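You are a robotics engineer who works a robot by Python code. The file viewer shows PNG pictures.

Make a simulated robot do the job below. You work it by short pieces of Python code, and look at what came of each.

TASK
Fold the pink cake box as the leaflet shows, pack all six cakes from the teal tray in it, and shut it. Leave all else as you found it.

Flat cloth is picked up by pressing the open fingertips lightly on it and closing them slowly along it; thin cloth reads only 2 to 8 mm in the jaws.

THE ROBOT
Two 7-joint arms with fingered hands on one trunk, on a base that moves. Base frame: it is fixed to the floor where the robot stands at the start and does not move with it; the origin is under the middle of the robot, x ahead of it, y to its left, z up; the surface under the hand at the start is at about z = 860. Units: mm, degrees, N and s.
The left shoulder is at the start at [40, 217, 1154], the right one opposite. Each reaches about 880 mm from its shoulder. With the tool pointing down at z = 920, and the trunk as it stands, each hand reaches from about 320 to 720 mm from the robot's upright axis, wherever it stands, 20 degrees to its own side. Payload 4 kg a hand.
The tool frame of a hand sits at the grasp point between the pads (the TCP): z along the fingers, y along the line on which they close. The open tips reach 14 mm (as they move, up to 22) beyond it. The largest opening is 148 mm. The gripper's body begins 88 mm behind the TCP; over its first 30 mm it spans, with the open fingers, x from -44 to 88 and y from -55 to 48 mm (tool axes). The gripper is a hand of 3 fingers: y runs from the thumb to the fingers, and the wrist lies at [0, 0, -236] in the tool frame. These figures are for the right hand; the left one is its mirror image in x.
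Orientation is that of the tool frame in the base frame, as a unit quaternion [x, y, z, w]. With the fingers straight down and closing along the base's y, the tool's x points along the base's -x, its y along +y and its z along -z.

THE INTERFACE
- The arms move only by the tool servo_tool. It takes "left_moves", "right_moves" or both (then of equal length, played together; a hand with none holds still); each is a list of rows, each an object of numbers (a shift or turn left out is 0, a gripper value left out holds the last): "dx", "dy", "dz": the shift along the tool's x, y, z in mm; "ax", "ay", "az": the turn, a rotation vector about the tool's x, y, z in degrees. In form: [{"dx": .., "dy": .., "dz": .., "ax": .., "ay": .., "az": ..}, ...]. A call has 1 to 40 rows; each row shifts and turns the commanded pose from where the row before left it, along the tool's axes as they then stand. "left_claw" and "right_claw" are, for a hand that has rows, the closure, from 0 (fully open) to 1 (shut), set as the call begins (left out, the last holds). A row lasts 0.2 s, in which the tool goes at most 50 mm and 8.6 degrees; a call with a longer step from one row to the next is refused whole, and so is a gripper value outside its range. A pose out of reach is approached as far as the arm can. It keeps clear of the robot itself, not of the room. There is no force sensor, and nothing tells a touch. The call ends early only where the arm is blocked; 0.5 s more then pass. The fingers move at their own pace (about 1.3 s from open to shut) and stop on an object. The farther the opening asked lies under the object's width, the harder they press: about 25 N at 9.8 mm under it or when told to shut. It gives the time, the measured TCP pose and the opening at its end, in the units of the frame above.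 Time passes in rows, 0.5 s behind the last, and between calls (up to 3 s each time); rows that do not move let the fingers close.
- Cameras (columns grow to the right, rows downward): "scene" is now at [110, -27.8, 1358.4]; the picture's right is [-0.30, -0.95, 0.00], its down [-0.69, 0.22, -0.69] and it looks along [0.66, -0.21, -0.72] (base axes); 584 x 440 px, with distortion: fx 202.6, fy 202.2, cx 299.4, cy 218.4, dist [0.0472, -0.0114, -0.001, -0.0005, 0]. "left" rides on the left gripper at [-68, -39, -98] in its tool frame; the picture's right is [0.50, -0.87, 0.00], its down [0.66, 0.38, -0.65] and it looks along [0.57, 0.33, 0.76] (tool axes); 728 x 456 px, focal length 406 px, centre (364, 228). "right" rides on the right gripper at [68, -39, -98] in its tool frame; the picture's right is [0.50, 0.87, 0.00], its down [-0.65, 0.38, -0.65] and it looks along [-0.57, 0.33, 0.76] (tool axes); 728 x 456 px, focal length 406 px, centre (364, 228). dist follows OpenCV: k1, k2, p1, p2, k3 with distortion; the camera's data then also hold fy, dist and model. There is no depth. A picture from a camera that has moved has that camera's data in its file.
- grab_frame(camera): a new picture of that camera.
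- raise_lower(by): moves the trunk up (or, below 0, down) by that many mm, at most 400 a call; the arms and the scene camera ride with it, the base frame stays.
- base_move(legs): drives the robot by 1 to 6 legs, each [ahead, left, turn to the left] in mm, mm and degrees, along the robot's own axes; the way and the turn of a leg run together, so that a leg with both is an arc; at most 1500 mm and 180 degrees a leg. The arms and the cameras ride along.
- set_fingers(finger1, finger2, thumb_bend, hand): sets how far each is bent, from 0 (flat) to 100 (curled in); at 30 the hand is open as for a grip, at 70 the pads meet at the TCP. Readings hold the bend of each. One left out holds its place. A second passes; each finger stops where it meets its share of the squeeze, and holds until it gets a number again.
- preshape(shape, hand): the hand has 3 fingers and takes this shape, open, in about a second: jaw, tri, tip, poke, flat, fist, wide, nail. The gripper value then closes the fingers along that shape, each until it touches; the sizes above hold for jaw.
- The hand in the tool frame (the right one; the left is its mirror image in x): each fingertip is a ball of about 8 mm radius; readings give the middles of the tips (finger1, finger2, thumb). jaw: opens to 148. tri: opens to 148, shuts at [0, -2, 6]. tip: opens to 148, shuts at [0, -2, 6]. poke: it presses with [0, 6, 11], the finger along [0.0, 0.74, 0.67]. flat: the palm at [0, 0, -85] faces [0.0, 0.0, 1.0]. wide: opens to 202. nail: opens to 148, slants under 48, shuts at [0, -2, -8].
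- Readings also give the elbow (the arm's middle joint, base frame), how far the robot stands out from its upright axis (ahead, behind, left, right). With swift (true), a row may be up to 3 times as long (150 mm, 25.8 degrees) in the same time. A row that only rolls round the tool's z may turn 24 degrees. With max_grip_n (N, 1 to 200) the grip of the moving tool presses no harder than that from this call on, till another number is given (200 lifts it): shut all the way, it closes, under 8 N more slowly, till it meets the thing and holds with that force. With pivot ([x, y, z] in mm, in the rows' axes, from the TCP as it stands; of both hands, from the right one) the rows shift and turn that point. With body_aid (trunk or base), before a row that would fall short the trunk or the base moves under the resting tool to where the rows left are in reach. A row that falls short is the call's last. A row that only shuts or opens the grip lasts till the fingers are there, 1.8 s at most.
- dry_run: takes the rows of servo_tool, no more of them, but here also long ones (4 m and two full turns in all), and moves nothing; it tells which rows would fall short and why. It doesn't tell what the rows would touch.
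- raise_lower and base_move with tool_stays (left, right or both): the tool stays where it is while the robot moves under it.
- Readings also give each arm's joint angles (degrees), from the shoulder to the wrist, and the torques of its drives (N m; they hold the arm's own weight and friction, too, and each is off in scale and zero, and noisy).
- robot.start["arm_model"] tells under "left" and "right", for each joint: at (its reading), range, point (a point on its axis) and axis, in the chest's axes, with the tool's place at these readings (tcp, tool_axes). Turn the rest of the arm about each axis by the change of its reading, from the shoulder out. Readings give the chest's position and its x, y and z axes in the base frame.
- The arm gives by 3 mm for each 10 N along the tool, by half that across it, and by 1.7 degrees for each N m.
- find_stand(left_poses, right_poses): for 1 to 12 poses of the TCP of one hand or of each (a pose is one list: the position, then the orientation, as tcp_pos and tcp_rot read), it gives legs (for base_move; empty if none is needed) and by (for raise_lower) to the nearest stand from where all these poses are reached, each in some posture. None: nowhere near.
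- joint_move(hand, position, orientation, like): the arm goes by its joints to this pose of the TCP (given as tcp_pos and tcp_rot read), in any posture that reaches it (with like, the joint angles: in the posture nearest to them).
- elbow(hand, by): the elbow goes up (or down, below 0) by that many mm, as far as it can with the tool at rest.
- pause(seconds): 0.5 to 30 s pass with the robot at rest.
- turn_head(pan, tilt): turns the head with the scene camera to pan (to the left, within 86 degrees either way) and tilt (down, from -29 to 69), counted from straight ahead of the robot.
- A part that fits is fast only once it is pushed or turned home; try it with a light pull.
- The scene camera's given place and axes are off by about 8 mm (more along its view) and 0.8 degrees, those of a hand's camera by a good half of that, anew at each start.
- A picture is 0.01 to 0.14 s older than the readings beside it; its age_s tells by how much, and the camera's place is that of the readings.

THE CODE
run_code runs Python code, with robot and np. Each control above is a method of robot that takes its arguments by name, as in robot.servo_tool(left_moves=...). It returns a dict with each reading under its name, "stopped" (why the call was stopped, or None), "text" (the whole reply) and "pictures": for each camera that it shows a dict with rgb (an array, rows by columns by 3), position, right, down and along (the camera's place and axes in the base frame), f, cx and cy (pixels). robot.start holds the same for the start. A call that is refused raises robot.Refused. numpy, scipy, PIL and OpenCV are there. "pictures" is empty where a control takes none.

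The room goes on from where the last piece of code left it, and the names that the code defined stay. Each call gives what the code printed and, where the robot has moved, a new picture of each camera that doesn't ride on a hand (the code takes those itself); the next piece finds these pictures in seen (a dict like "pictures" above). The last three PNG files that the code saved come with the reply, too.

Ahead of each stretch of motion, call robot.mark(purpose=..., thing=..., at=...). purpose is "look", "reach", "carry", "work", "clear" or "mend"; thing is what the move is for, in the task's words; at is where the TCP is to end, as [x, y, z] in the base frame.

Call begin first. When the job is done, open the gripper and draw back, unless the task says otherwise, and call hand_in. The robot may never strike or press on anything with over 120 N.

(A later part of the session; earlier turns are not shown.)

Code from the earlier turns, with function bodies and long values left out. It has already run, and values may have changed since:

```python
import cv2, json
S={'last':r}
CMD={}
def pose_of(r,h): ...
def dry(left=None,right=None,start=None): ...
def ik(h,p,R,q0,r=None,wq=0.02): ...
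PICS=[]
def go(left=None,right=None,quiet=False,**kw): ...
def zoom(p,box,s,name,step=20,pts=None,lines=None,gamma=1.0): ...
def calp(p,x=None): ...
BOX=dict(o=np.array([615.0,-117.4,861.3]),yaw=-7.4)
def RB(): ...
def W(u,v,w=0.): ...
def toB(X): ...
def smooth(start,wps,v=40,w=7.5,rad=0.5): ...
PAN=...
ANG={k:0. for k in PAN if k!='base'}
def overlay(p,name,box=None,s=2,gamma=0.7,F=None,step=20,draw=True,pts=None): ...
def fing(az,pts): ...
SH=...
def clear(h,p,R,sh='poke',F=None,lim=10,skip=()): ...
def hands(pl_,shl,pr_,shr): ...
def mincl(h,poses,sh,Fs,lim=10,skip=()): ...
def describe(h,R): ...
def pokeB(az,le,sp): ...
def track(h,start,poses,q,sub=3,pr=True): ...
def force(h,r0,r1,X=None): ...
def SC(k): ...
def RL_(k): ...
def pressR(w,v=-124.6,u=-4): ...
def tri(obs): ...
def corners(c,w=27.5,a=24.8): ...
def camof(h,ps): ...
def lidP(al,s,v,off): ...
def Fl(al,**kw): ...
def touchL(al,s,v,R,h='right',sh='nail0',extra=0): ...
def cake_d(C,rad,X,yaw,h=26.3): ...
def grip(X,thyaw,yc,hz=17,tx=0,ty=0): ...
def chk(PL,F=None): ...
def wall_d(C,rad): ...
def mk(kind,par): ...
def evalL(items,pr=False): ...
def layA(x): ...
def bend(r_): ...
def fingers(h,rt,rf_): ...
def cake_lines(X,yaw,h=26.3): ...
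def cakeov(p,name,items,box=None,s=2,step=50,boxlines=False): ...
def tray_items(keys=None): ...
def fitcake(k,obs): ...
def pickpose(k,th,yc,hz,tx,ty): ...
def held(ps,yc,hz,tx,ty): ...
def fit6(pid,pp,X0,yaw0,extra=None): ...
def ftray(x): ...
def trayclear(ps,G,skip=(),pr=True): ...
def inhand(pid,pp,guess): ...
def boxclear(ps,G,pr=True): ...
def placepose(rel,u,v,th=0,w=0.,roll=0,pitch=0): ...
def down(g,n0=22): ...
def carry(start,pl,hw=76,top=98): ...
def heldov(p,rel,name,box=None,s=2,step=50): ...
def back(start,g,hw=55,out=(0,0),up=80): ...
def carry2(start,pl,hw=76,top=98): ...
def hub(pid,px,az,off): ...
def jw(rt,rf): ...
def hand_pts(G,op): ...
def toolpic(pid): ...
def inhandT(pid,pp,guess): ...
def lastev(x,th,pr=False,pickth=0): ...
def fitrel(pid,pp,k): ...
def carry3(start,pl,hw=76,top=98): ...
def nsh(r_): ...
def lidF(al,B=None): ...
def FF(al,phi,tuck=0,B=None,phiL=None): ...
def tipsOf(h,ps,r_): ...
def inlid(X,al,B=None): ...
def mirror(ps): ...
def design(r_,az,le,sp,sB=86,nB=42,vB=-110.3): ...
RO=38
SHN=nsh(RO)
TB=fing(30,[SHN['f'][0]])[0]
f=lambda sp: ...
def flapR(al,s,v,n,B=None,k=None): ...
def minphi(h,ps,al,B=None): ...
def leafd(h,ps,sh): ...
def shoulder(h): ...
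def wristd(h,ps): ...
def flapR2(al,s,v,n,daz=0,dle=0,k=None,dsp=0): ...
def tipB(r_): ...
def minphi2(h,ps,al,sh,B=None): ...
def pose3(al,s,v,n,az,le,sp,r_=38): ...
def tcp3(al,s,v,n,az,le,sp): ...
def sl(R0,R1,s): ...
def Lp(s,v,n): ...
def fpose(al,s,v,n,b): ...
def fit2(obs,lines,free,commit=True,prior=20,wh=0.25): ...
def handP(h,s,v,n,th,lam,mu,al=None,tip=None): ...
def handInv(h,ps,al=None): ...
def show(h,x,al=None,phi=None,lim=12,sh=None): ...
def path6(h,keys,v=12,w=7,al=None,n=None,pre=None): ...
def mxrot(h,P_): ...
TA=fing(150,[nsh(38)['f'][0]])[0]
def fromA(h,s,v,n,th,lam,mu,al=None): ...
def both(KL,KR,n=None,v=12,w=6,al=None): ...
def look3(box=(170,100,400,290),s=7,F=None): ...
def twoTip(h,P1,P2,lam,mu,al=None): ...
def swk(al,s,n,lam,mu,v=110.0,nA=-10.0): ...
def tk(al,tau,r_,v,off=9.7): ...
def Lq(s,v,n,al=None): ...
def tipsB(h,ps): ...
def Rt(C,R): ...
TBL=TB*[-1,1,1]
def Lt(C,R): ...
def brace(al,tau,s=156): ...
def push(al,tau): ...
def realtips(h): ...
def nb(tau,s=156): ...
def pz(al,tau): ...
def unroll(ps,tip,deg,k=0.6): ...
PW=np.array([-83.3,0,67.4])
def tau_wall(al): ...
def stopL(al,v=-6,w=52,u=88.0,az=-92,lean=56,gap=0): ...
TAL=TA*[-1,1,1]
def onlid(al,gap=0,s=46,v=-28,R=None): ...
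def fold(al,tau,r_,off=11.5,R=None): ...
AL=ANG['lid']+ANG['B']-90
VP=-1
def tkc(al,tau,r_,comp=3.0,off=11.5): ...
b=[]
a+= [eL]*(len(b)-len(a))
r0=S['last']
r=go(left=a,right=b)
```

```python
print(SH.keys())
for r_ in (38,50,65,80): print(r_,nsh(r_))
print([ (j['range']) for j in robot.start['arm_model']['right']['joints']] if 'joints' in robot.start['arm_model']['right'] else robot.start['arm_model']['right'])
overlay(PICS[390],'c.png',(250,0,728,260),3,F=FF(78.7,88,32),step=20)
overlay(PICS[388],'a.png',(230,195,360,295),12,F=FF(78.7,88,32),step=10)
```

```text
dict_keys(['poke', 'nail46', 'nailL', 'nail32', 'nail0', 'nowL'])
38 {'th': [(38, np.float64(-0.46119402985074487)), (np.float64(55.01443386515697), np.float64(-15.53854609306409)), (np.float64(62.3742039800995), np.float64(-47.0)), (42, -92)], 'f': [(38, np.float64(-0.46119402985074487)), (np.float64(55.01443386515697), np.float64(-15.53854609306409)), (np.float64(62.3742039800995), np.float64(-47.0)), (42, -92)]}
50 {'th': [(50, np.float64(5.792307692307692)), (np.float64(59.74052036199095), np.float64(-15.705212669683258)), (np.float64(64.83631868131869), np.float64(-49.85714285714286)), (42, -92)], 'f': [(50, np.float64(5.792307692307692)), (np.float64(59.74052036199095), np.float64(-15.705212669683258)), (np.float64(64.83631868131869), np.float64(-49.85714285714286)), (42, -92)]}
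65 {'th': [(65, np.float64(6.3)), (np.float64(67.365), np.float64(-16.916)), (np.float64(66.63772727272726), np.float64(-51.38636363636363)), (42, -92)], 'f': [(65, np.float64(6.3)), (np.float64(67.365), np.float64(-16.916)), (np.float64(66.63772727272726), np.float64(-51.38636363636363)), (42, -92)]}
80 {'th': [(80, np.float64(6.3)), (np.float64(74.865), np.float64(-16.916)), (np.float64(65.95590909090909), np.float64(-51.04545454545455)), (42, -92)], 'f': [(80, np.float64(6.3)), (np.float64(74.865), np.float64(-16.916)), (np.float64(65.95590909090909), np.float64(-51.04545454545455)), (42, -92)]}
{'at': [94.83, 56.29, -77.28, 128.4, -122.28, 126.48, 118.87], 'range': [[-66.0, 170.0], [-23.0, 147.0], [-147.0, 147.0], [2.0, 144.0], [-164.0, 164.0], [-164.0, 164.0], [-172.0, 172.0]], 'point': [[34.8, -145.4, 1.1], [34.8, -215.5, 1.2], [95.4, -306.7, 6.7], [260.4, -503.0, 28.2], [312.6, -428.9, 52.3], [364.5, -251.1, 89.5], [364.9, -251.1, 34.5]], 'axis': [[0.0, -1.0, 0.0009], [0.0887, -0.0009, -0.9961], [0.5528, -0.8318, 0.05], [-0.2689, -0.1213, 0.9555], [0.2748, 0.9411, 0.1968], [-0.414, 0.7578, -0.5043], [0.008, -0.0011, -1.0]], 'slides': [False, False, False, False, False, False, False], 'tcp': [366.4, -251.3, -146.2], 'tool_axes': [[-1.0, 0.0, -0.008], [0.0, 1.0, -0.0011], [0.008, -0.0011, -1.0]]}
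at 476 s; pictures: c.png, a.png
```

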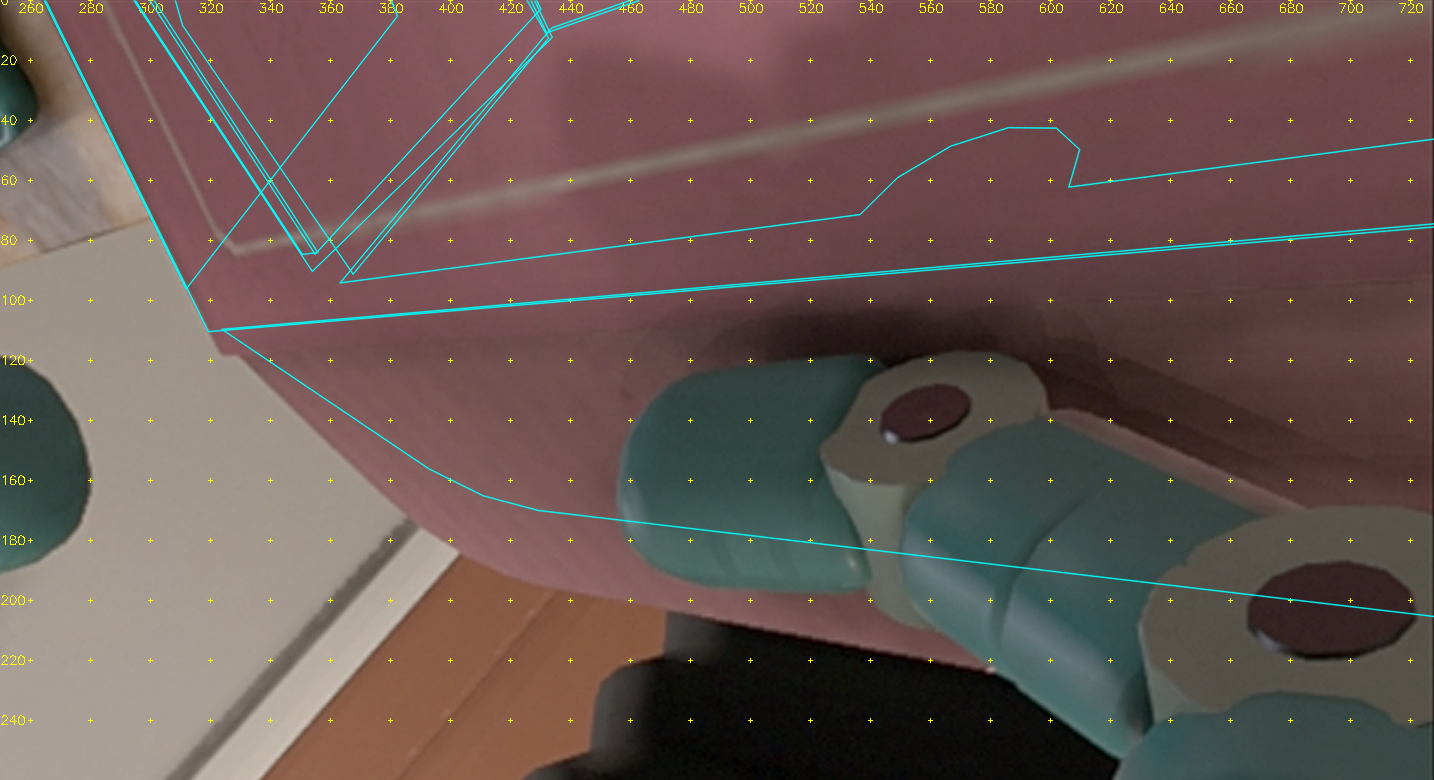

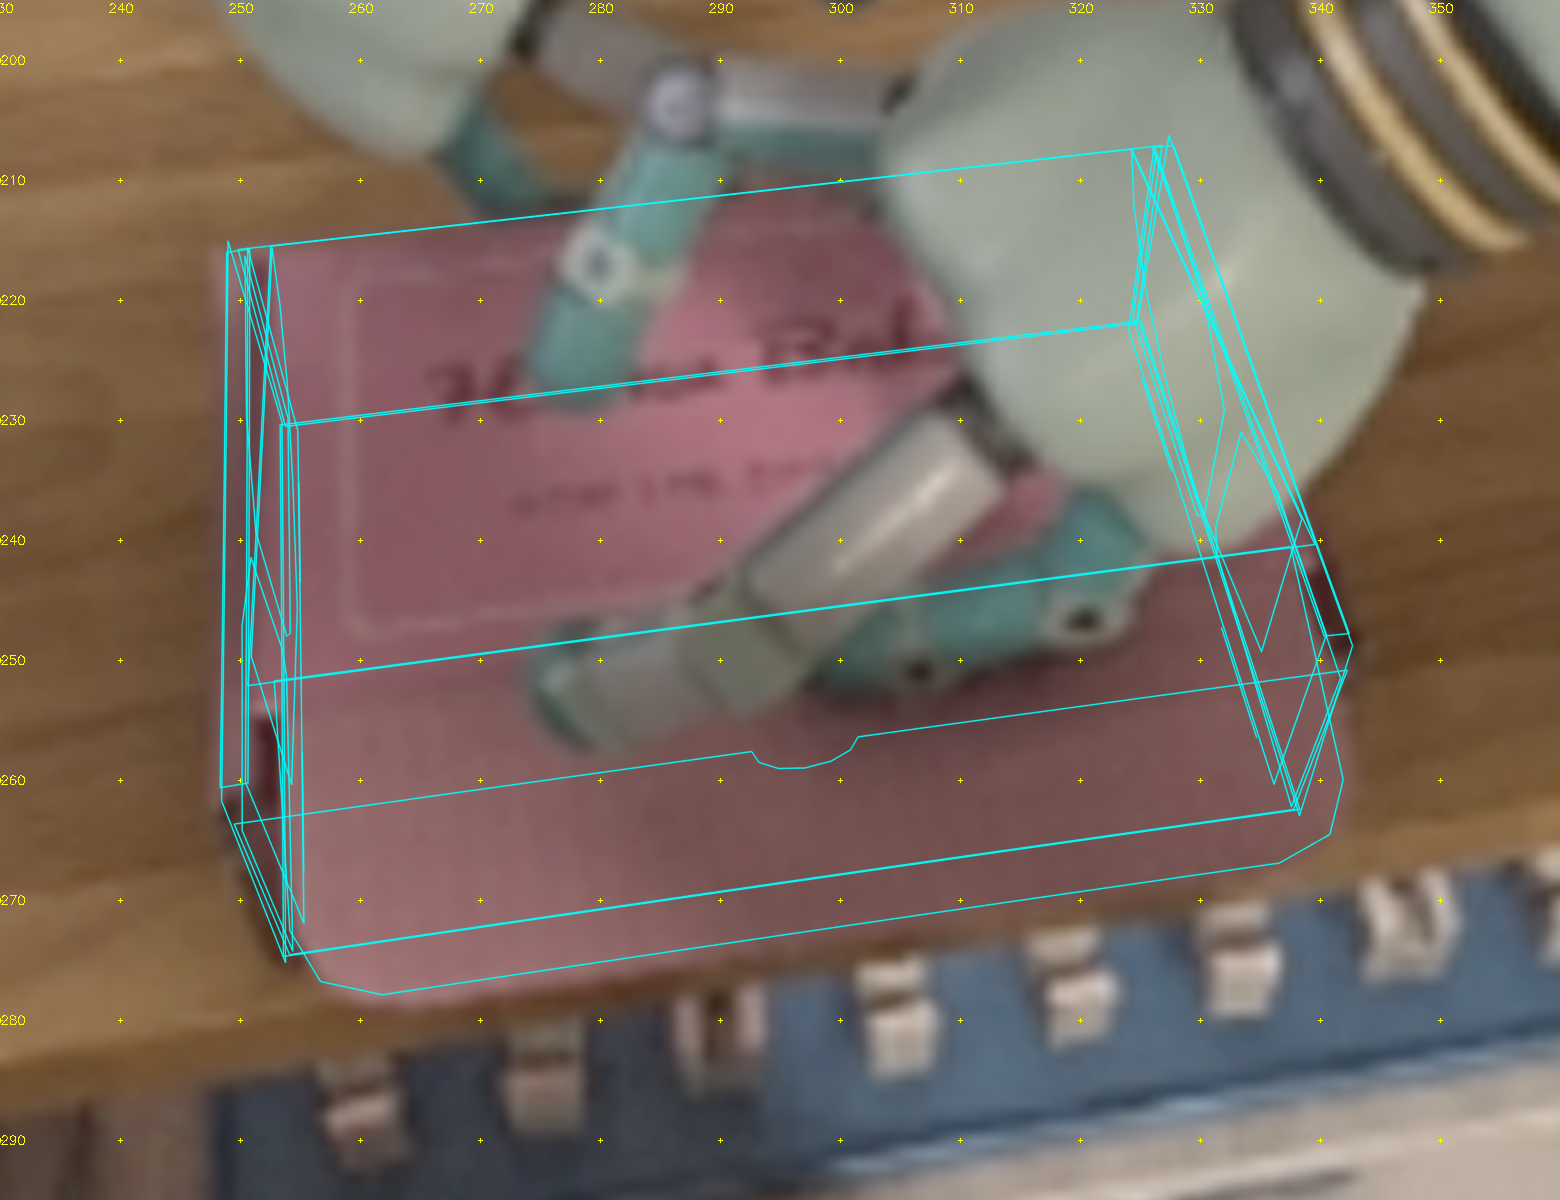

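```python
zoom(PICS[390],(300,90,620,250),5,'c.png',step=20,gamma=0.7)
zoom(PICS[388],(240,230,350,290),14,'a.png',step=10,gamma=0.7)
zoom(PICS[389],(150,40,480,456),3,'b.png',step=20,gamma=0.7)
```

```text
at 476 s; pictures: c.png, a.png, b.png
```

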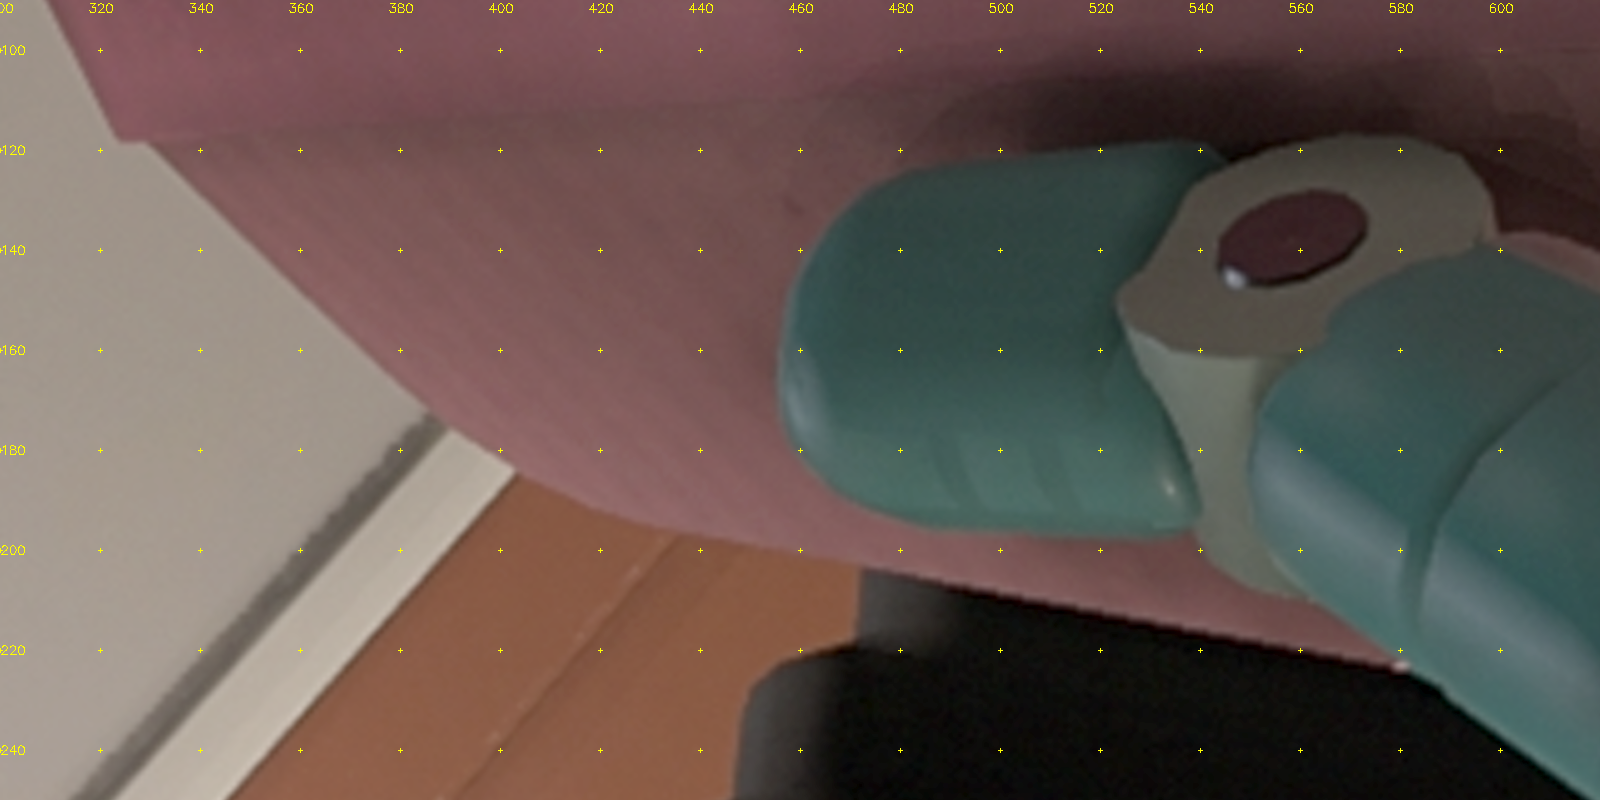

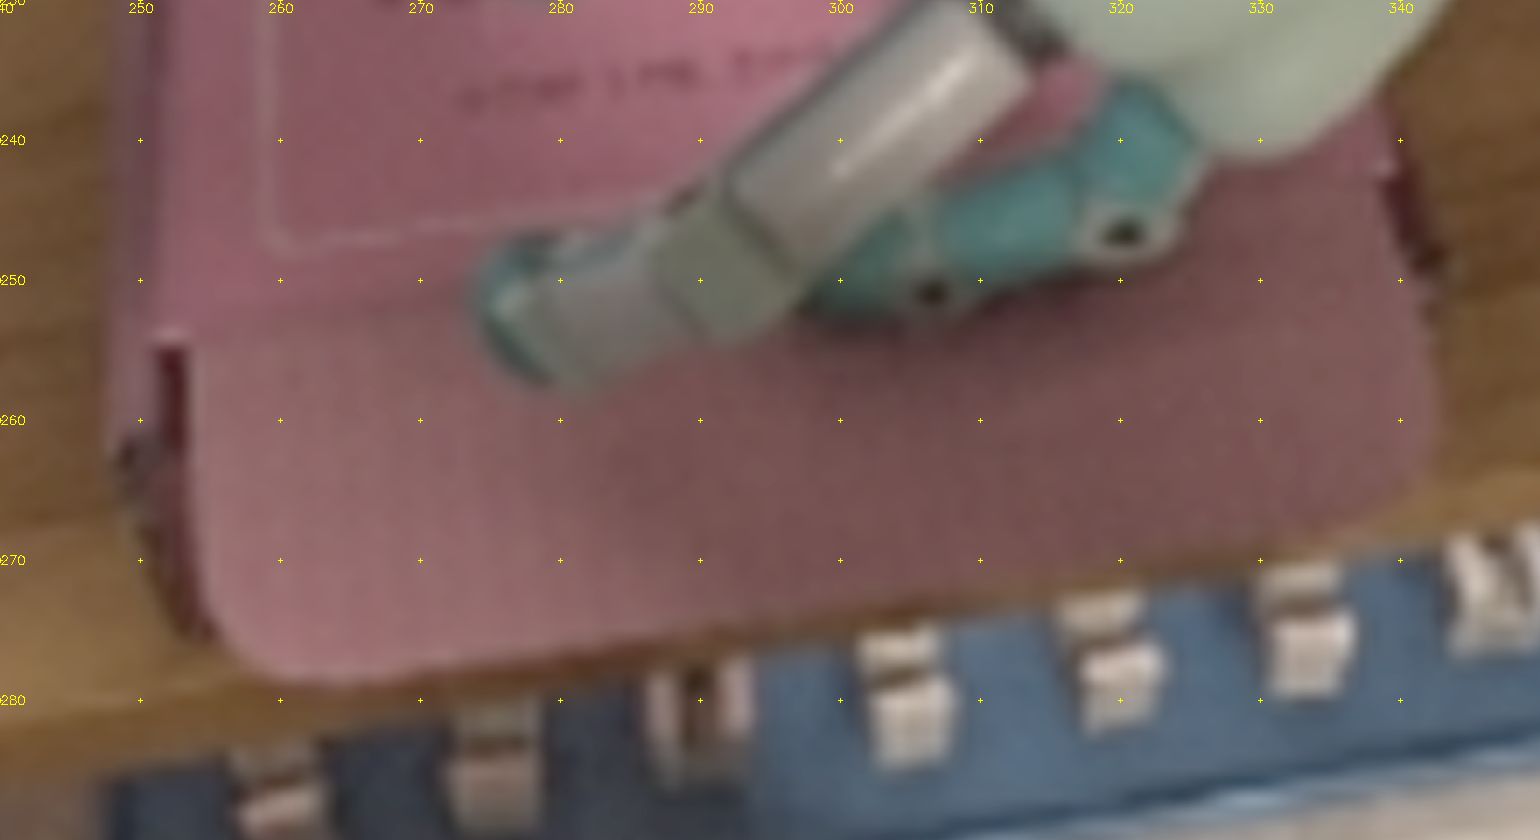

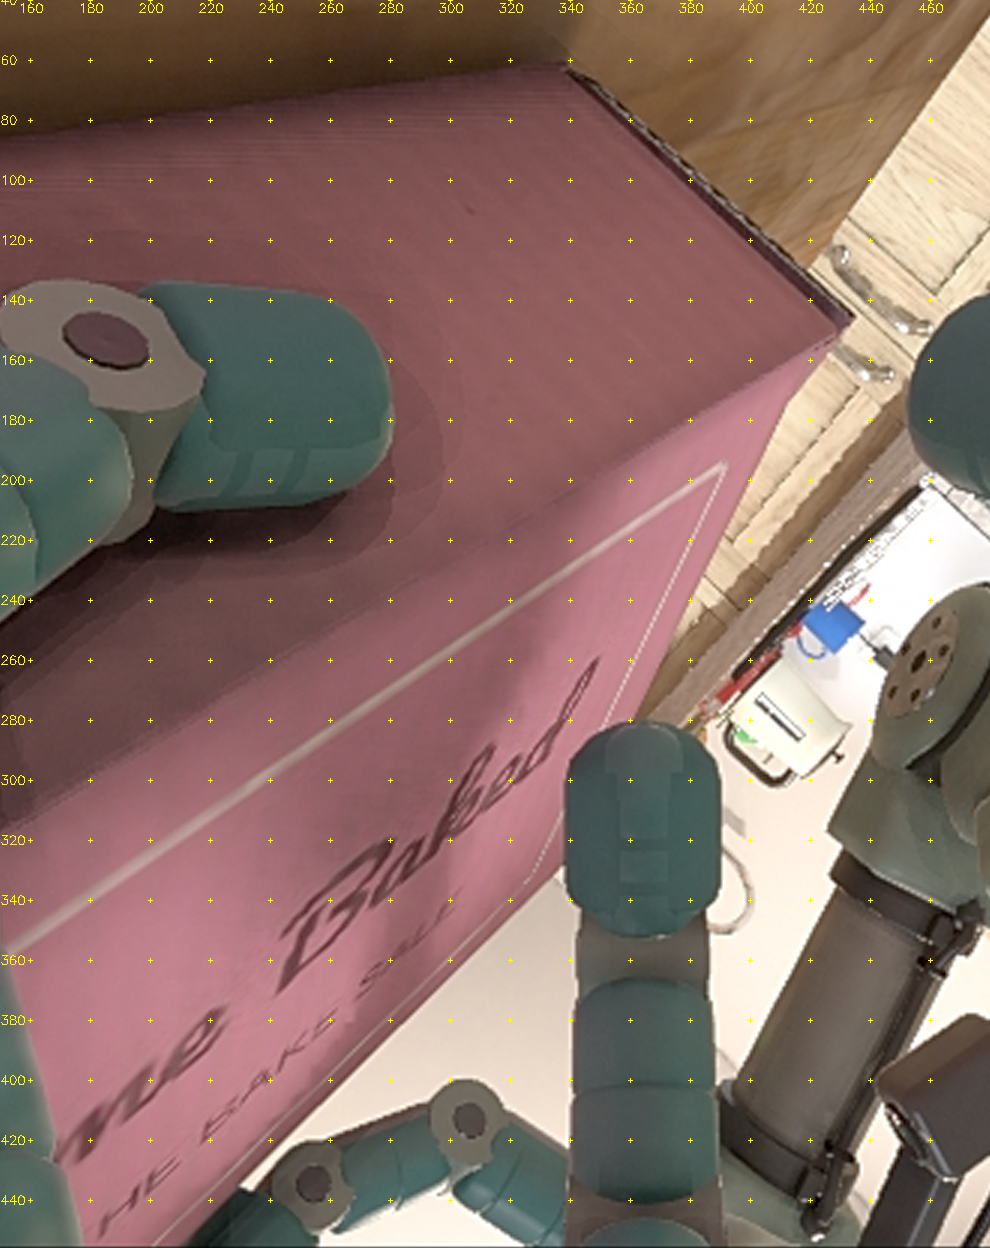

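```python
def rayB(i,uv):
    p=calp(PICS[i]); x=(uv[0]-p['cx'])/p['f']; y=(uv[1]-p['cy'])/p.get('fy',p['f'])
    if p.get('dist') is not None:
        Kk=np.array([[p['f'],0,p['cx']],[0,p.get('fy',p['f']),p['cy']],[0,0,1.]])
        x,y=cv2.undistortPoints(np.array([[uv]],float),Kk,np.array(p['dist'],float))[0,0]
    d=p['along']+x*p['right']+y*p['down']; return toB(p['position']),RB().inv().apply(d)
def lineUW(obs):
    A=[];bb=[]
    for i,pts in obs.items():
        for uv in pts:
            o,d=rayB(i,uv); n=np.array([-d[2],d[0]]); n/=np.linalg.norm(n); A.append(n); bb.append(n@o[[0,2]])
    A=np.array(A);bb=np.array(bb); x=np.linalg.lstsq(A,bb,rcond=None)[0]; print(x.round(1),'res',(A@x-bb).round(1),'dirs',np.degrees(np.arctan2(A[:,1],A[:,0])).round()); return x
Kk=lineUW({390:[(323,118.3),(400,113),(500,106),(600,100)],388:[(252,254.5),(339,242.5)],389:[(330,337.5),(280,384),(240,420),(205,453)]})
Tt=lineUW({390:[(440,197),(480,204.5),(520,212),(580,223.3)],388:[(265,279),(280,277),(300,274),(320,271)]})
H=lidF(79)[0]; print(H,np.linalg.norm(Kk-H[[0,2]]),np.linalg.norm(Tt-Kk),np.degrees(np.arctan2(-(Kk-H[[0,2]])[0],(Kk-H[[0,2]])[1])),np.degrees(np.arctan2(-(Tt-Kk)[0],(Tt-Kk)[1])))
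print([toB(x).round(1) for x in realtips('right')])
```

```text
[-74.5  95.2] res [ 0.5 -0.1 -0.5 -0.5  0.7 -0.2  2.   0.6 -0.8 -1.2] dirs [-37. -36. -36. -36.  33.  33. -89. -89. -88. -88.]
[-135.4   84.4] res [ 0.1  0.  -0.  -0.1 -0.3  0.2  0.1  0. ] dirs [-53. -53. -53. -53.  26.  26.  26.  26.]
[75.58949566 -0.         68.09993786] 152.4904164294647 61.919855399375265 79.74490927375356 100.13563320785377
[array([-78.8,  -0.2, 111.6]), array([-108.1,   40.1,  152.9]), array([-43.6,  34.2, 152.1])]
at 476 s; pictures: none, as the robot has not moved
```

```python
H2=np.array([75.6,68.1]); LL=151.5; LT=62.
def link(T):
    d=np.array(T,float)-H2; D=np.linalg.norm(d); tau=np.degrees(np.arccos((D*D-LL*LL-LT*LT)/(2*LL*LT)))
    g=np.degrees(np.arctan2(-d[0],d[1])); al=g-np.degrees(np.arctan2(LT*np.sin(np.radians(tau)),LL+LT*np.cos(np.radians(tau)))); return al,tau
def KT(al,tau):
    K=H2+LL*np.array([-np.sin(np.radians(al)),np.cos(np.radians(al))]); return K,K+LT*np.array([-np.sin(np.radians(al+tau)),np.cos(np.radians(al+tau))])
PAN0=dict(PAN)
PAN['lid']=PAN['lid'][:3]+([(144.5,107),(296,107),(296,-107),(144.5,-107)],)
print(PAN['tuck'][:3])
tp=PAN['tuck']; PAN['tuck']=(tp[0],(tp[1][0]+3.5,tp[1][1]),tp[2],[(x+3.5 if x<300 else x+4,y) for x,y in tp[3]])
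for T in [(-135.4,84.4),(-120,87),(-105,89),(-90,92),(-78,93),(-72,94),(-72,88)]: print(T,np.round(link(T),1))
def edgepose(T,R,r_,h=8,v=-8,rad=9.0):
    """right hand pose: f1's side touches the edge T, h mm above the ball's middle"""
    P_=[ (RB().inv()*R).apply(x) for x in fing(30,nsh(r_)['f'])]
    pts=np.concatenate([a+(b-a)*np.linspace(0,1,12)[:,None] for a,b in zip(P_[:-1],P_[1:])])-P_[0]
    dw=pts[:,2]-h; ok=np.abs(dw)<rad; ext=np.where(ok,pts[:,0]+np.sqrt(np.maximum(rad**2-dw**2,0)),-99); i=ext.argmax()
    C=np.array([T[0]-ext[i],v-pts[i,1],T[1]-h]); nrm=np.degrees(np.arcsin(-dw[i]/rad))
    return (W(*C)-R.apply(fing(30,nsh(r_)['f'])[0]),R),C,nrm
q0=S['last']['right_joint angles']
Ts=[(-135.4,84.4),(-120,87),(-105,89),(-90,92),(-72,94)]
for r_ in (65,78):
  for az in (85,92,100):
    for le in (35,48,58):
      for sp in (-61,):
        R=pokeB(az,le,sp); cl={}; qs=[]
        for T in Ts:
            ps,C,nrm=edgepose(T,R,r_); al,tau=link(T)
            for k,x in clear('right',*ps,nsh(r_),F=FF(al,88,tau),lim=14).items():
                if k not in('tuck:f10',): cl[k]=min(cl.get(k,99),x)
            if T in (Ts[0],Ts[-1]):
                q,e=ik('right',*ps,q0); qs.append((q.round().astype(int).tolist(),round(e,1)))
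        print(r_,az,le,sp,'n',round(nrm),cl,qs)
```

```text
('lid', (292.5, 0), (1, 0))
(-135.4, 84.4) [80.7 16.7]
(-120, 87) [70.3 51. ]
(-105, 89) [64.6 70.5]
(-90, 92) [60.1 86.3]
(-78, 93) [57.5 97.9]
(-72, 94) [ 56.3 103.4]
(-72, 88) [ 58.5 104.2]
65 85 35 -61 n 0 {'tuck:f11': 3.1, 'lid:th0': -2.8, 'tuck:th0': 3.5, 'F:f10': 11.9, 'tuck:f12': 13.6} [([73, 35, -64, 144, -126, 93, 55], np.float64(0.8)), ([75, 36, -64, 131, -120, 90, 43], np.float64(0.0))]
65 85 48 -61 n 3 {'tuck:f11': 1.7, 'lid:th0': 10.9, 'tuck:th0': 13.2, 'F:f10': 11.5, 'tuck:f12': 11.0} [([65, 45, -60, 144, -118, 75, 50], np.float64(10.4)), ([64, 43, -56, 134, -116, 78, 40], np.float64(0.0))]
65 85 58 -61 n 9 {'tuck:f11': 0.4, 'tuck:f12': 8.2, 'lid:cam': 9.0, 'tuck:cam': 11.5, 'F:f10': 10.4} [([56, 51, -55, 144, -112, 61, 44], np.float64(11.7)), ([55, 47, -50, 135, -110, 67, 35], np.float64(0.0))]
65 92 35 -61 n 0 {'tuck:f11': 2.1, 'lid:th0': -7.9, 'tuck:th0': -5.6, 'lid:th1': 10.4, 'tuck:th1': 11.4, 'F:f10': 11.9, 'tuck:f12': 10.4} [([73, 36, -64, 142, -121, 91, 47], np.float64(0.0)), ([75, 36, -65, 129, -115, 90, 34], np.float64(0.0))]
65 92 48 -61 n -5 {'tuck:f11': 0.8, 'lid:th0': 6.5, 'tuck:th0': 7.5, 'tuck:f12': 7.1, 'F:f10': 10.7} [([62, 43, -56, 144, -116, 78, 42], np.float64(0.0)), ([65, 42, -56, 131, -109, 79, 30], np.float64(0.0))]
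65 92 58 -61 n -3 {'tuck:f11': -0.3, 'tuck:f12': 4.3, 'lid:cam': 13.6, 'F:f10': 9.5} [([52, 48, -51, 144, -110, 67, 36], np.float64(0.0)), ([56, 45, -50, 131, -103, 70, 24], np.float64(0.0))]
65 100 35 -61 n -10 {'tuck:f11': 1.1, 'tuck:th0': -9.0, 'lid:th0': -8.6, 'lid:th1': 5.8, 'tuck:th1': 6.1, 'fL:th0': 10.1, 'F:f10': 12.3, 'tuck:f12': 6.9} [([73, 36, -65, 140, -115, 90, 38], np.float64(0.0)), ([75, 36, -65, 127, -110, 90, 24], np.float64(0.0))]
65 100 48 -61 n -13 {'tuck:f11': -0.0, 'lid:th0': 2.0, 'tuck:th0': 2.5, 'tuck:f12': 3.1, 'F:f10': 10.2, 'lid:f12': 12.5} [([63, 43, -57, 140, -108, 78, 31], np.float64(0.0)), ([65, 41, -56, 127, -103, 81, 19], np.float64(0.0))]
65 100 58 -61 n -15 {'tuck:f11': -0.4, 'tuck:f12': 0.4, 'lid:th0': 11.0, 'tuck:th0': 11.9, 'F:f10': 9.4, 'lid:f12': 10.5, 'lid:palm': 8.2, 'tuck:palm': 7.8} [([53, 46, -51, 139, -101, 69, 24], np.float64(0.0)), ([57, 43, -50, 126, -97, 75, 13], np.float64(0.0))]
78 85 35 -61 n 1 {'tuck:f11': 4.1, 'lid:th0': 13.1, 'F:f10': 10.6} [([74, 34, -64, 144, -126, 94, 56], np.float64(0.0)), ([76, 35, -64, 131, -120, 91, 43], np.float64(0.0))]
78 85 48 -61 n 8 {'tuck:f11': 3.3, 'F:f10': 11.2, 'tuck:f12': 13.8} [([66, 44, -59, 144, -118, 76, 51], np.float64(9.7)), ([66, 42, -55, 134, -115, 79, 41], np.float64(0.0))]
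78 85 58 -61 n 5 {'tuck:f11': 2.4, 'F:f10': 12.4, 'tuck:f12': 11.9} [([58, 51, -55, 144, -111, 62, 45], np.float64(12.4)), ([57, 46, -49, 135, -110, 69, 36], np.float64(0.0))]
78 92 35 -61 n 1 {'tuck:f11': 3.4, 'lid:th0': 7.2, 'tuck:th0': 10.1, 'fL:th0': 13.1, 'F:f10': 10.5, 'tuck:f12': 13.1} [([74, 34, -64, 142, -121, 92, 48], np.float64(0.0)), ([76, 35, -64, 129, -115, 90, 35], np.float64(0.0))]
78 92 48 -61 n -3 {'tuck:f11': 2.4, 'F:f10': 11.7, 'tuck:f12': 10.6} [([64, 42, -55, 144, -115, 79, 43], np.float64(0.0)), ([66, 41, -56, 131, -109, 80, 31], np.float64(0.0))]
78 92 58 -61 n -4 {'tuck:f11': 1.4, 'tuck:f12': 8.1, 'F:f10': 11.6} [([54, 48, -49, 144, -109, 68, 37], np.float64(0.0)), ([57, 45, -49, 131, -102, 71, 25], np.float64(0.0))]
78 100 35 -61 n 1 {'tuck:f11': 2.6, 'lid:th0': -0.1, 'tuck:th0': 1.0, 'fL:th0': 3.9, 'F:f10': 10.5, 'tuck:f12': 10.6} [([75, 34, -64, 140, -115, 90, 39], np.float64(0.0)), ([77, 34, -65, 127, -110, 91, 25], np.float64(0.0))]
78 100 48 -61 n -3 {'tuck:f11': 1.4, 'F:f10': 11.6, 'lid:f12': 13.8, 'tuck:f12': 6.9} [([64, 42, -56, 140, -108, 79, 32], np.float64(0.0)), ([67, 40, -56, 127, -103, 82, 19], np.float64(0.0))]
78 100 58 -61 n -13 {'tuck:f11': 0.4, 'tuck:f12': 3.9, 'F:f10': 11.0, 'lid:f12': 11.3} [([55, 47, -50, 139, -100, 70, 25], np.float64(0.0)), ([58, 43, -49, 126, -96, 76, 13], np.float64(0.0))]
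at 476 s; pictures: none, as the robot has not moved
```

```python
RE=78; SHE=nsh(RE); clawE=1-(RE-8)/74; print('claw',clawE)
TE=fing(30,SHE['f'])[0]
R1=pokeB(97,47,-61)
psE,C,nrm=edgepose((-135.4-6,84.4),R1,RE,h=7,v=-8); print(C,nrm,toB(psE[0]))
p0,R0=CMD['right']; print(toB(p0))
mid=(W(-118,26,160),sl(R0,R1,0.6))
b1=smooth(CMD['right'],[mid],v=22)
top=(psE[0]+[0,0,30],R1)
b2=smooth(mid,[top,psE],v=14)
Fn=FF(80.5,88,18)
print(len(b1),len(b2))
print(mincl('right',b1,SHN,Fn,lim=15)); print(mincl('right',b2,SHE,Fn,lim=15))
for ps in b2: print(toB(ps[0]+ps[1].apply(TE)).round(1))
_=track('right',CMD['right'],(b1+b2)[1::2],S['last']['right_joint angles'])
dry(right=b1+b2)
for al in (62,59,56): print(al,clear('left',*pose_of(S['last'],'left'),SHN,F=FF(al,88,100),lim=15))
print(min(hands(CMD['left'],SHN,ps,SHE) for ps in b1+b2))
```

```text
claw 0.05405405405405406
[-151.07868897   -1.61584706   77.4       ] -10.055031381833125 [-155.64799027   46.7681842   138.73349008]
[-77.41020636  24.67502606 136.31558507]
4 7
{'lid:f10': 11.5, 'lid:f11': 11.5, 'tuck:f10': 8.4, 'tuck:f11': 8.4}
{'tuck:f10': 3.7, 'tuck:f11': 9.4}
[-121.5  -19.4   99.5]
[-131.1  -13.7  102.1]
[-140.8   -7.8  104.7]
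[-149.1   -2.8  105. ]
[-151.1   -1.6   95.5]
[-151.1   -1.6   83.2]
[-151.1   -1.6   77.4]
(90, 48, -61) [65, 46, -54, 136, -109, 79, 35] 0.0 [ 280. -466. 1054.]
(93, 47, -61) [67, 45, -53, 138, -106, 80, 34] 0.0 [ 285. -465. 1061.]
(95, 47, -61) [68, 43, -53, 140, -107, 81, 37] 0.0 [ 294. -458. 1063.]
(97, 47, -61) [69, 41, -54, 142, -108, 82, 40] 0.0 [ 307. -446. 1064.]
(97, 47, -61) [66, 41, -56, 143, -111, 80, 39] 0.0 [ 300. -448. 1049.]
every row is in reach
right fingertips at the last pose, as now bent (base frame): [[335.0, -50.0, 974.0], [304.0, -11.0, 1016.0], [370.0, -13.0, 1015.0]]
62 {'B:f10': 1.3, 'B:f11': 3.3, 'B:f12': 5.3, 'lid:f10': 11.2, 'lid:f11': 9.3, 'lid:f12': 6.3, 'lid:f20': 6.1, 'lid:f21': 13.6}
59 {'B:f10': 1.3, 'B:f11': 3.3, 'B:f12': 5.3, 'lid:f10': 11.2, 'lid:f11': 9.3, 'lid:f12': 6.3, 'lid:f20': 4.3, 'lid:f21': 10.7}
56 {'B:f10': 1.3, 'B:f11': 3.3, 'B:f12': 5.3, 'lid:f10': 11.2, 'lid:f11': 9.3, 'lid:f12': 6.3, 'lid:f20': 2.3, 'lid:f21': 7.7}
(50.8, 'palm', 'th0')
at 476 s; pictures: scene
```

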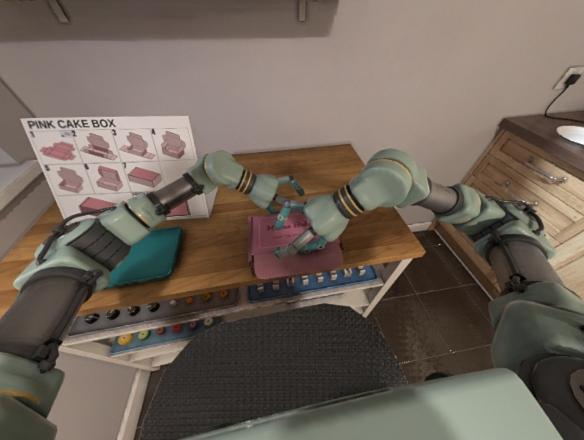

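```python
robot.mark(purpose='reach',thing='edge of the tuck flap',at=[float(x) for x in psE[0]])
r=go(right=b1,quiet=True)
if not r['stopped']: r=go(right=b2,right_claw=clawE)
print([toB(x).round(1) for x in realtips('right')],r['right_fingertips'])
look3(box=(210,170,400,320),s=8,F=FF(80.5,88,18))
```

```text
left [ 564.  -132.7  944.7] err [ 0.1  1.7 -0.9] [0.1 0.1 0. ] w 59.9 bend [55.0, 55.0, 45.0] q [72, 20, -72, 82, -88, 67, -7]
right [ 336.9  -22.9 1002.6] err [-0.2  1.4  2.1] [ 0.  -0.2 -0.3] w 140.6 bend [32.0, 32.0, 32.0] q [65, 41, -56, 144, -113, 80, 41]
[array([-151.8,   -0.4,   79.5]), array([-225.2,   71. ,  165.2]), array([-92. ,  85.8, 164.9])] [[67.5, 39.3, 6.1], [-66.1, 38.8, 5.8], [-0.1, -77.9, 5.6]]
pic scene 391
pic left 392
pic right 393
at 479 s; pictures: scene, a.png, b.png, c.png
```

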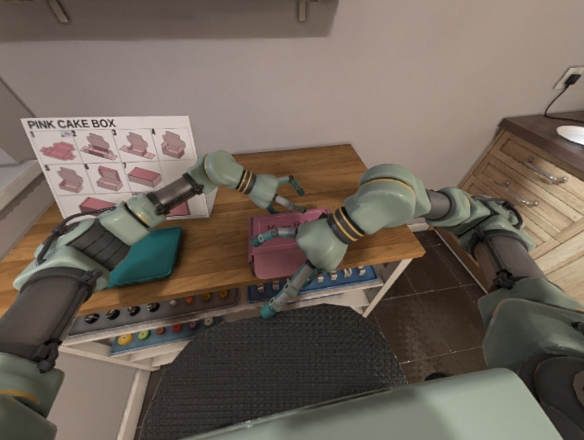

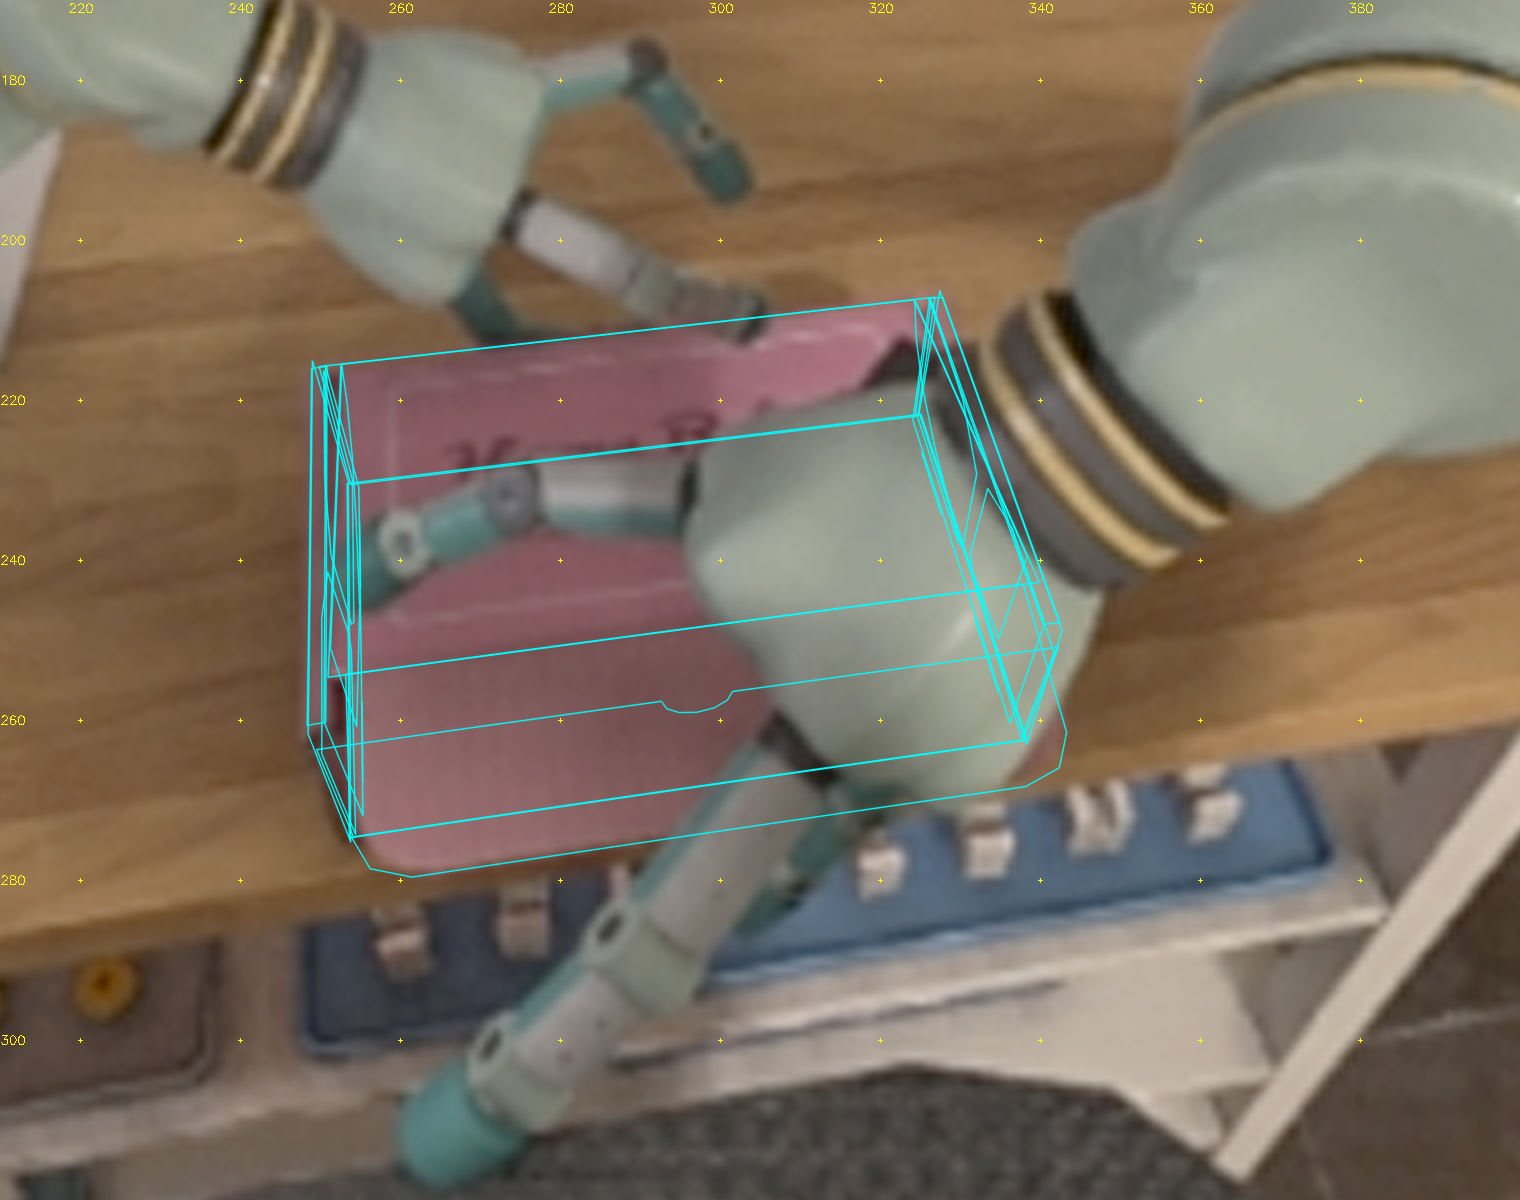

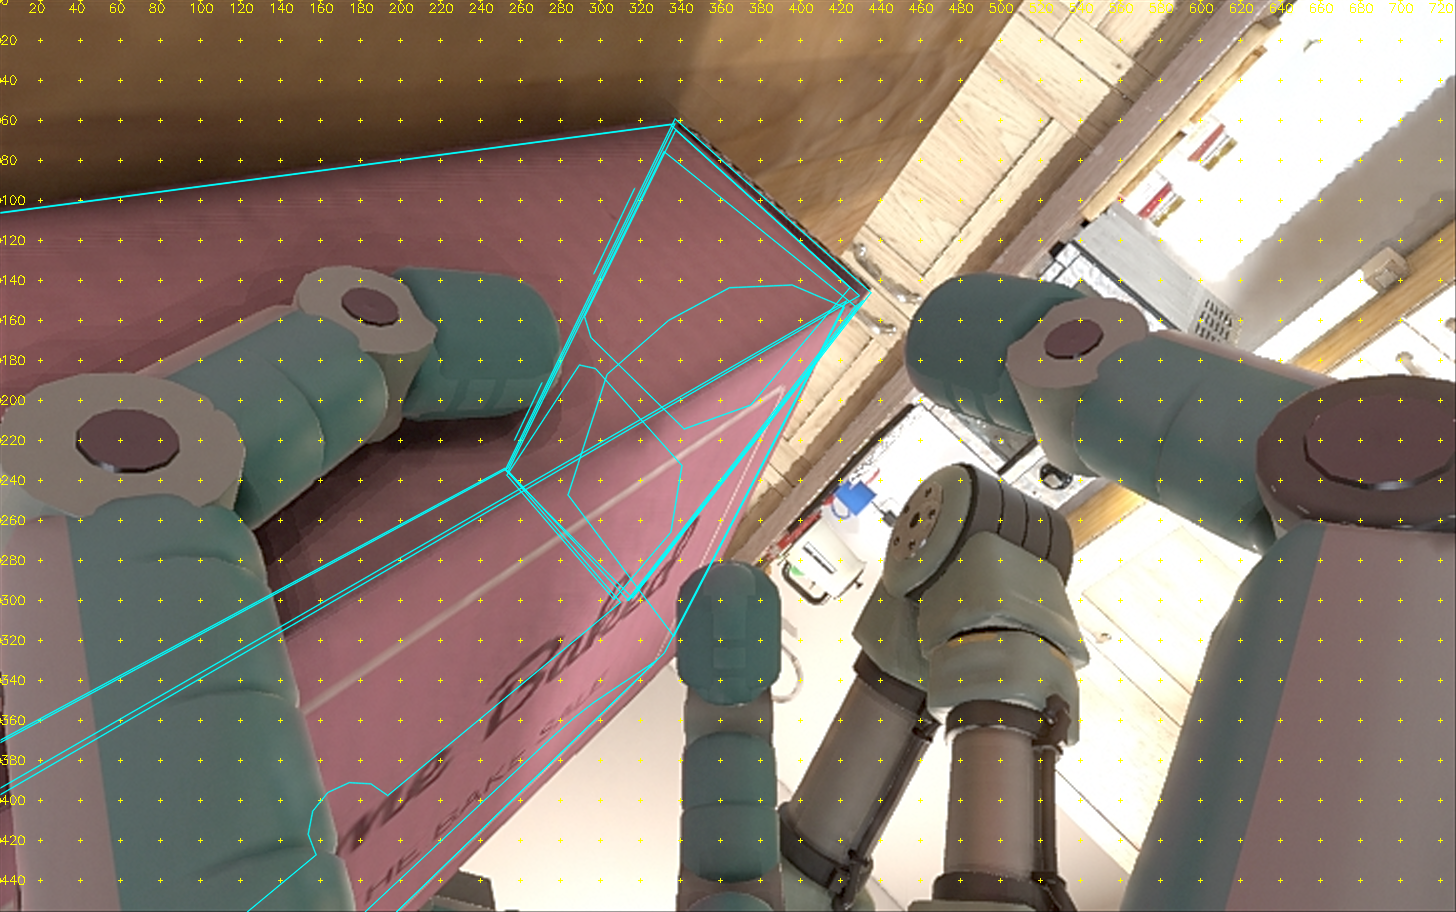

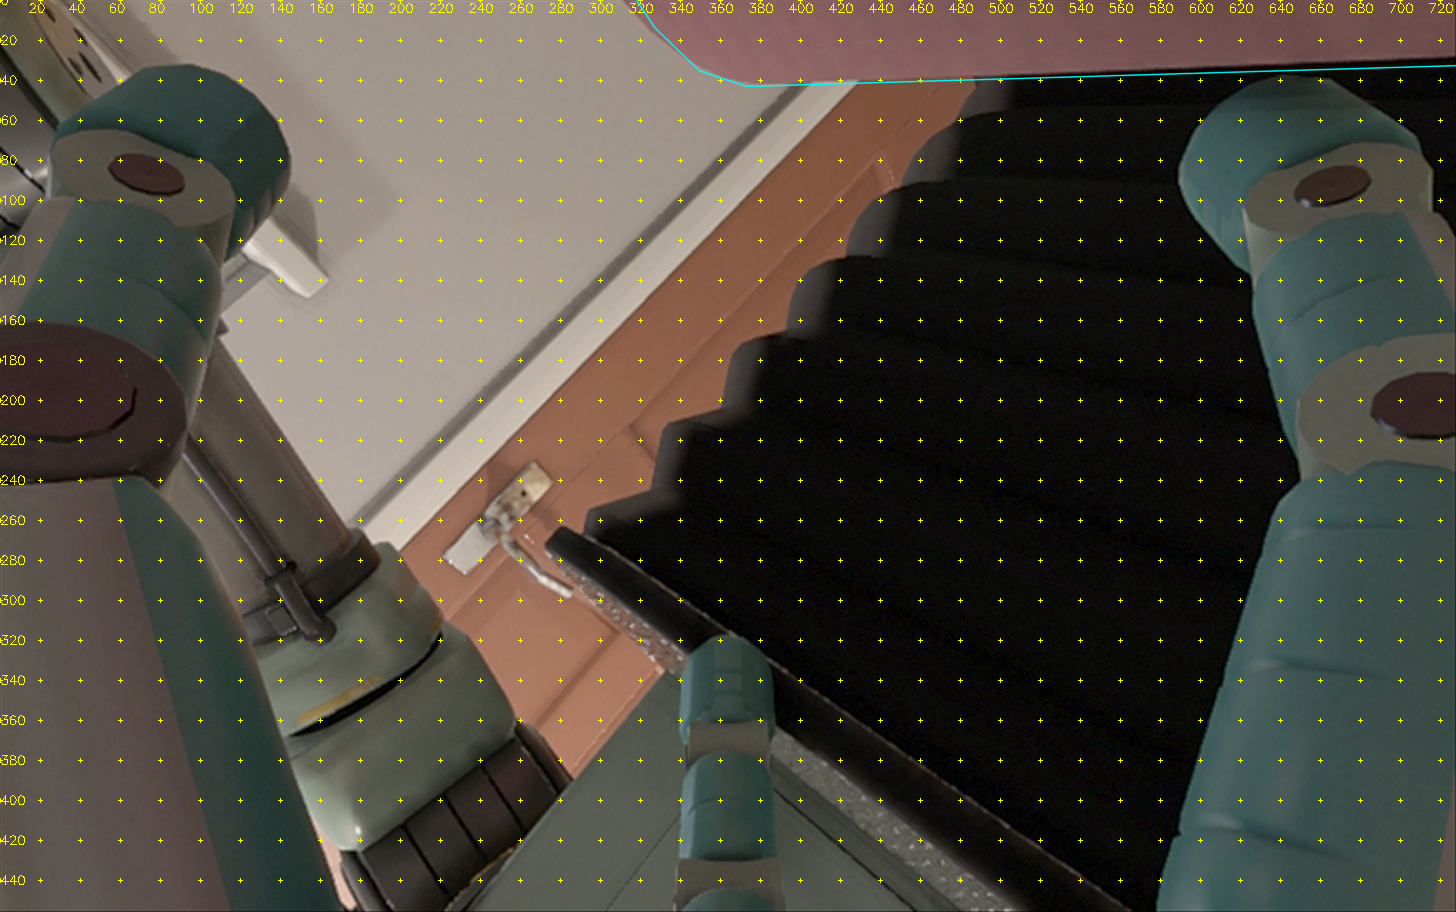

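```python
zoom(PICS[393],(360,0,728,120),4,'c.png',step=20,gamma=0.6)
g=PICS[393]['rgb'].astype(float)
pts=[]
for x in (520,560,600,700,720):
    col=g[10:38 if x>=600 else 50,x-2:x+3,0].mean(1); i=np.argmin(np.diff(col)); pts.append((x,10+i+0.5))
print(pts)
Tt=lineUW({390:[(440,197),(480,204.5),(520,212),(580,223.3)],388:[(265,279),(280,277),(300,274),(320,271)],393:pts})
Tt=lineUW({390:[(440,197),(480,204.5),(520,212),(580,223.3)],393:pts})
def epath(Ts,azs,n,comp=0):
    out=[]
    for s in np.linspace(0,1,n+1)[1:]:
        T=np.array(Ts[0])+(np.array(Ts[1])-Ts[0])*s; az=azs[0]+(azs[1]-azs[0])*s
        out.append(edgepose(T,pokeB(az,47,-61),RE,h=8,v=-8)[0])
    return out
e1=epath([(-141.4,84.4),(-100,88)],(97,90),8)
print([np.round(link(T),1) for T in [(-105,88),(-100,88)]])
for ps in e1: print(toB(ps[0]+ps[1].apply(TE)).round(1))
dry(right=e1)
```

```text
[(520, np.float64(36.5)), (560, np.float64(34.5)), (600, np.float64(33.5)), (700, np.float64(29.5)), (720, np.float64(28.5))]
[-134.7   83.8] res [ 1.   0.9  0.8  0.8  0.   0.6  0.5  0.4 -0.7 -0.8 -0.8 -0.9 -0.9] dirs [-53. -53. -53. -53.  26.  26.  26.  26. -32. -32. -32. -32. -32.]
[-131.6   87.2] res [ 0.1  0.  -0.  -0.1  0.1 -0.   0.1 -0.1 -0.1] dirs [-53. -53. -53. -53. -32. -32. -32. -32. -32.]
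[array([64.9, 70.7]), array([63.6, 76.3])]
[-145.9   -1.6   76.9]
[-140.7   -1.6   77.3]
[-135.4   -1.6   77.8]
[-130.1   -1.6   78.2]
[-124.8   -1.6   78.6]
[-119.6   -1.6   79.1]
[-114.3   -1.6   79.5]
[-109.    -1.6   80. ]
every row is in reach
right fingertips at the last pose, as now bent (base frame): [[376.0, -79.0, 942.0], [323.0, 10.0, 1028.0], [456.0, -11.0, 1027.0]]
at 479 s; pictures: scene, c.png
```

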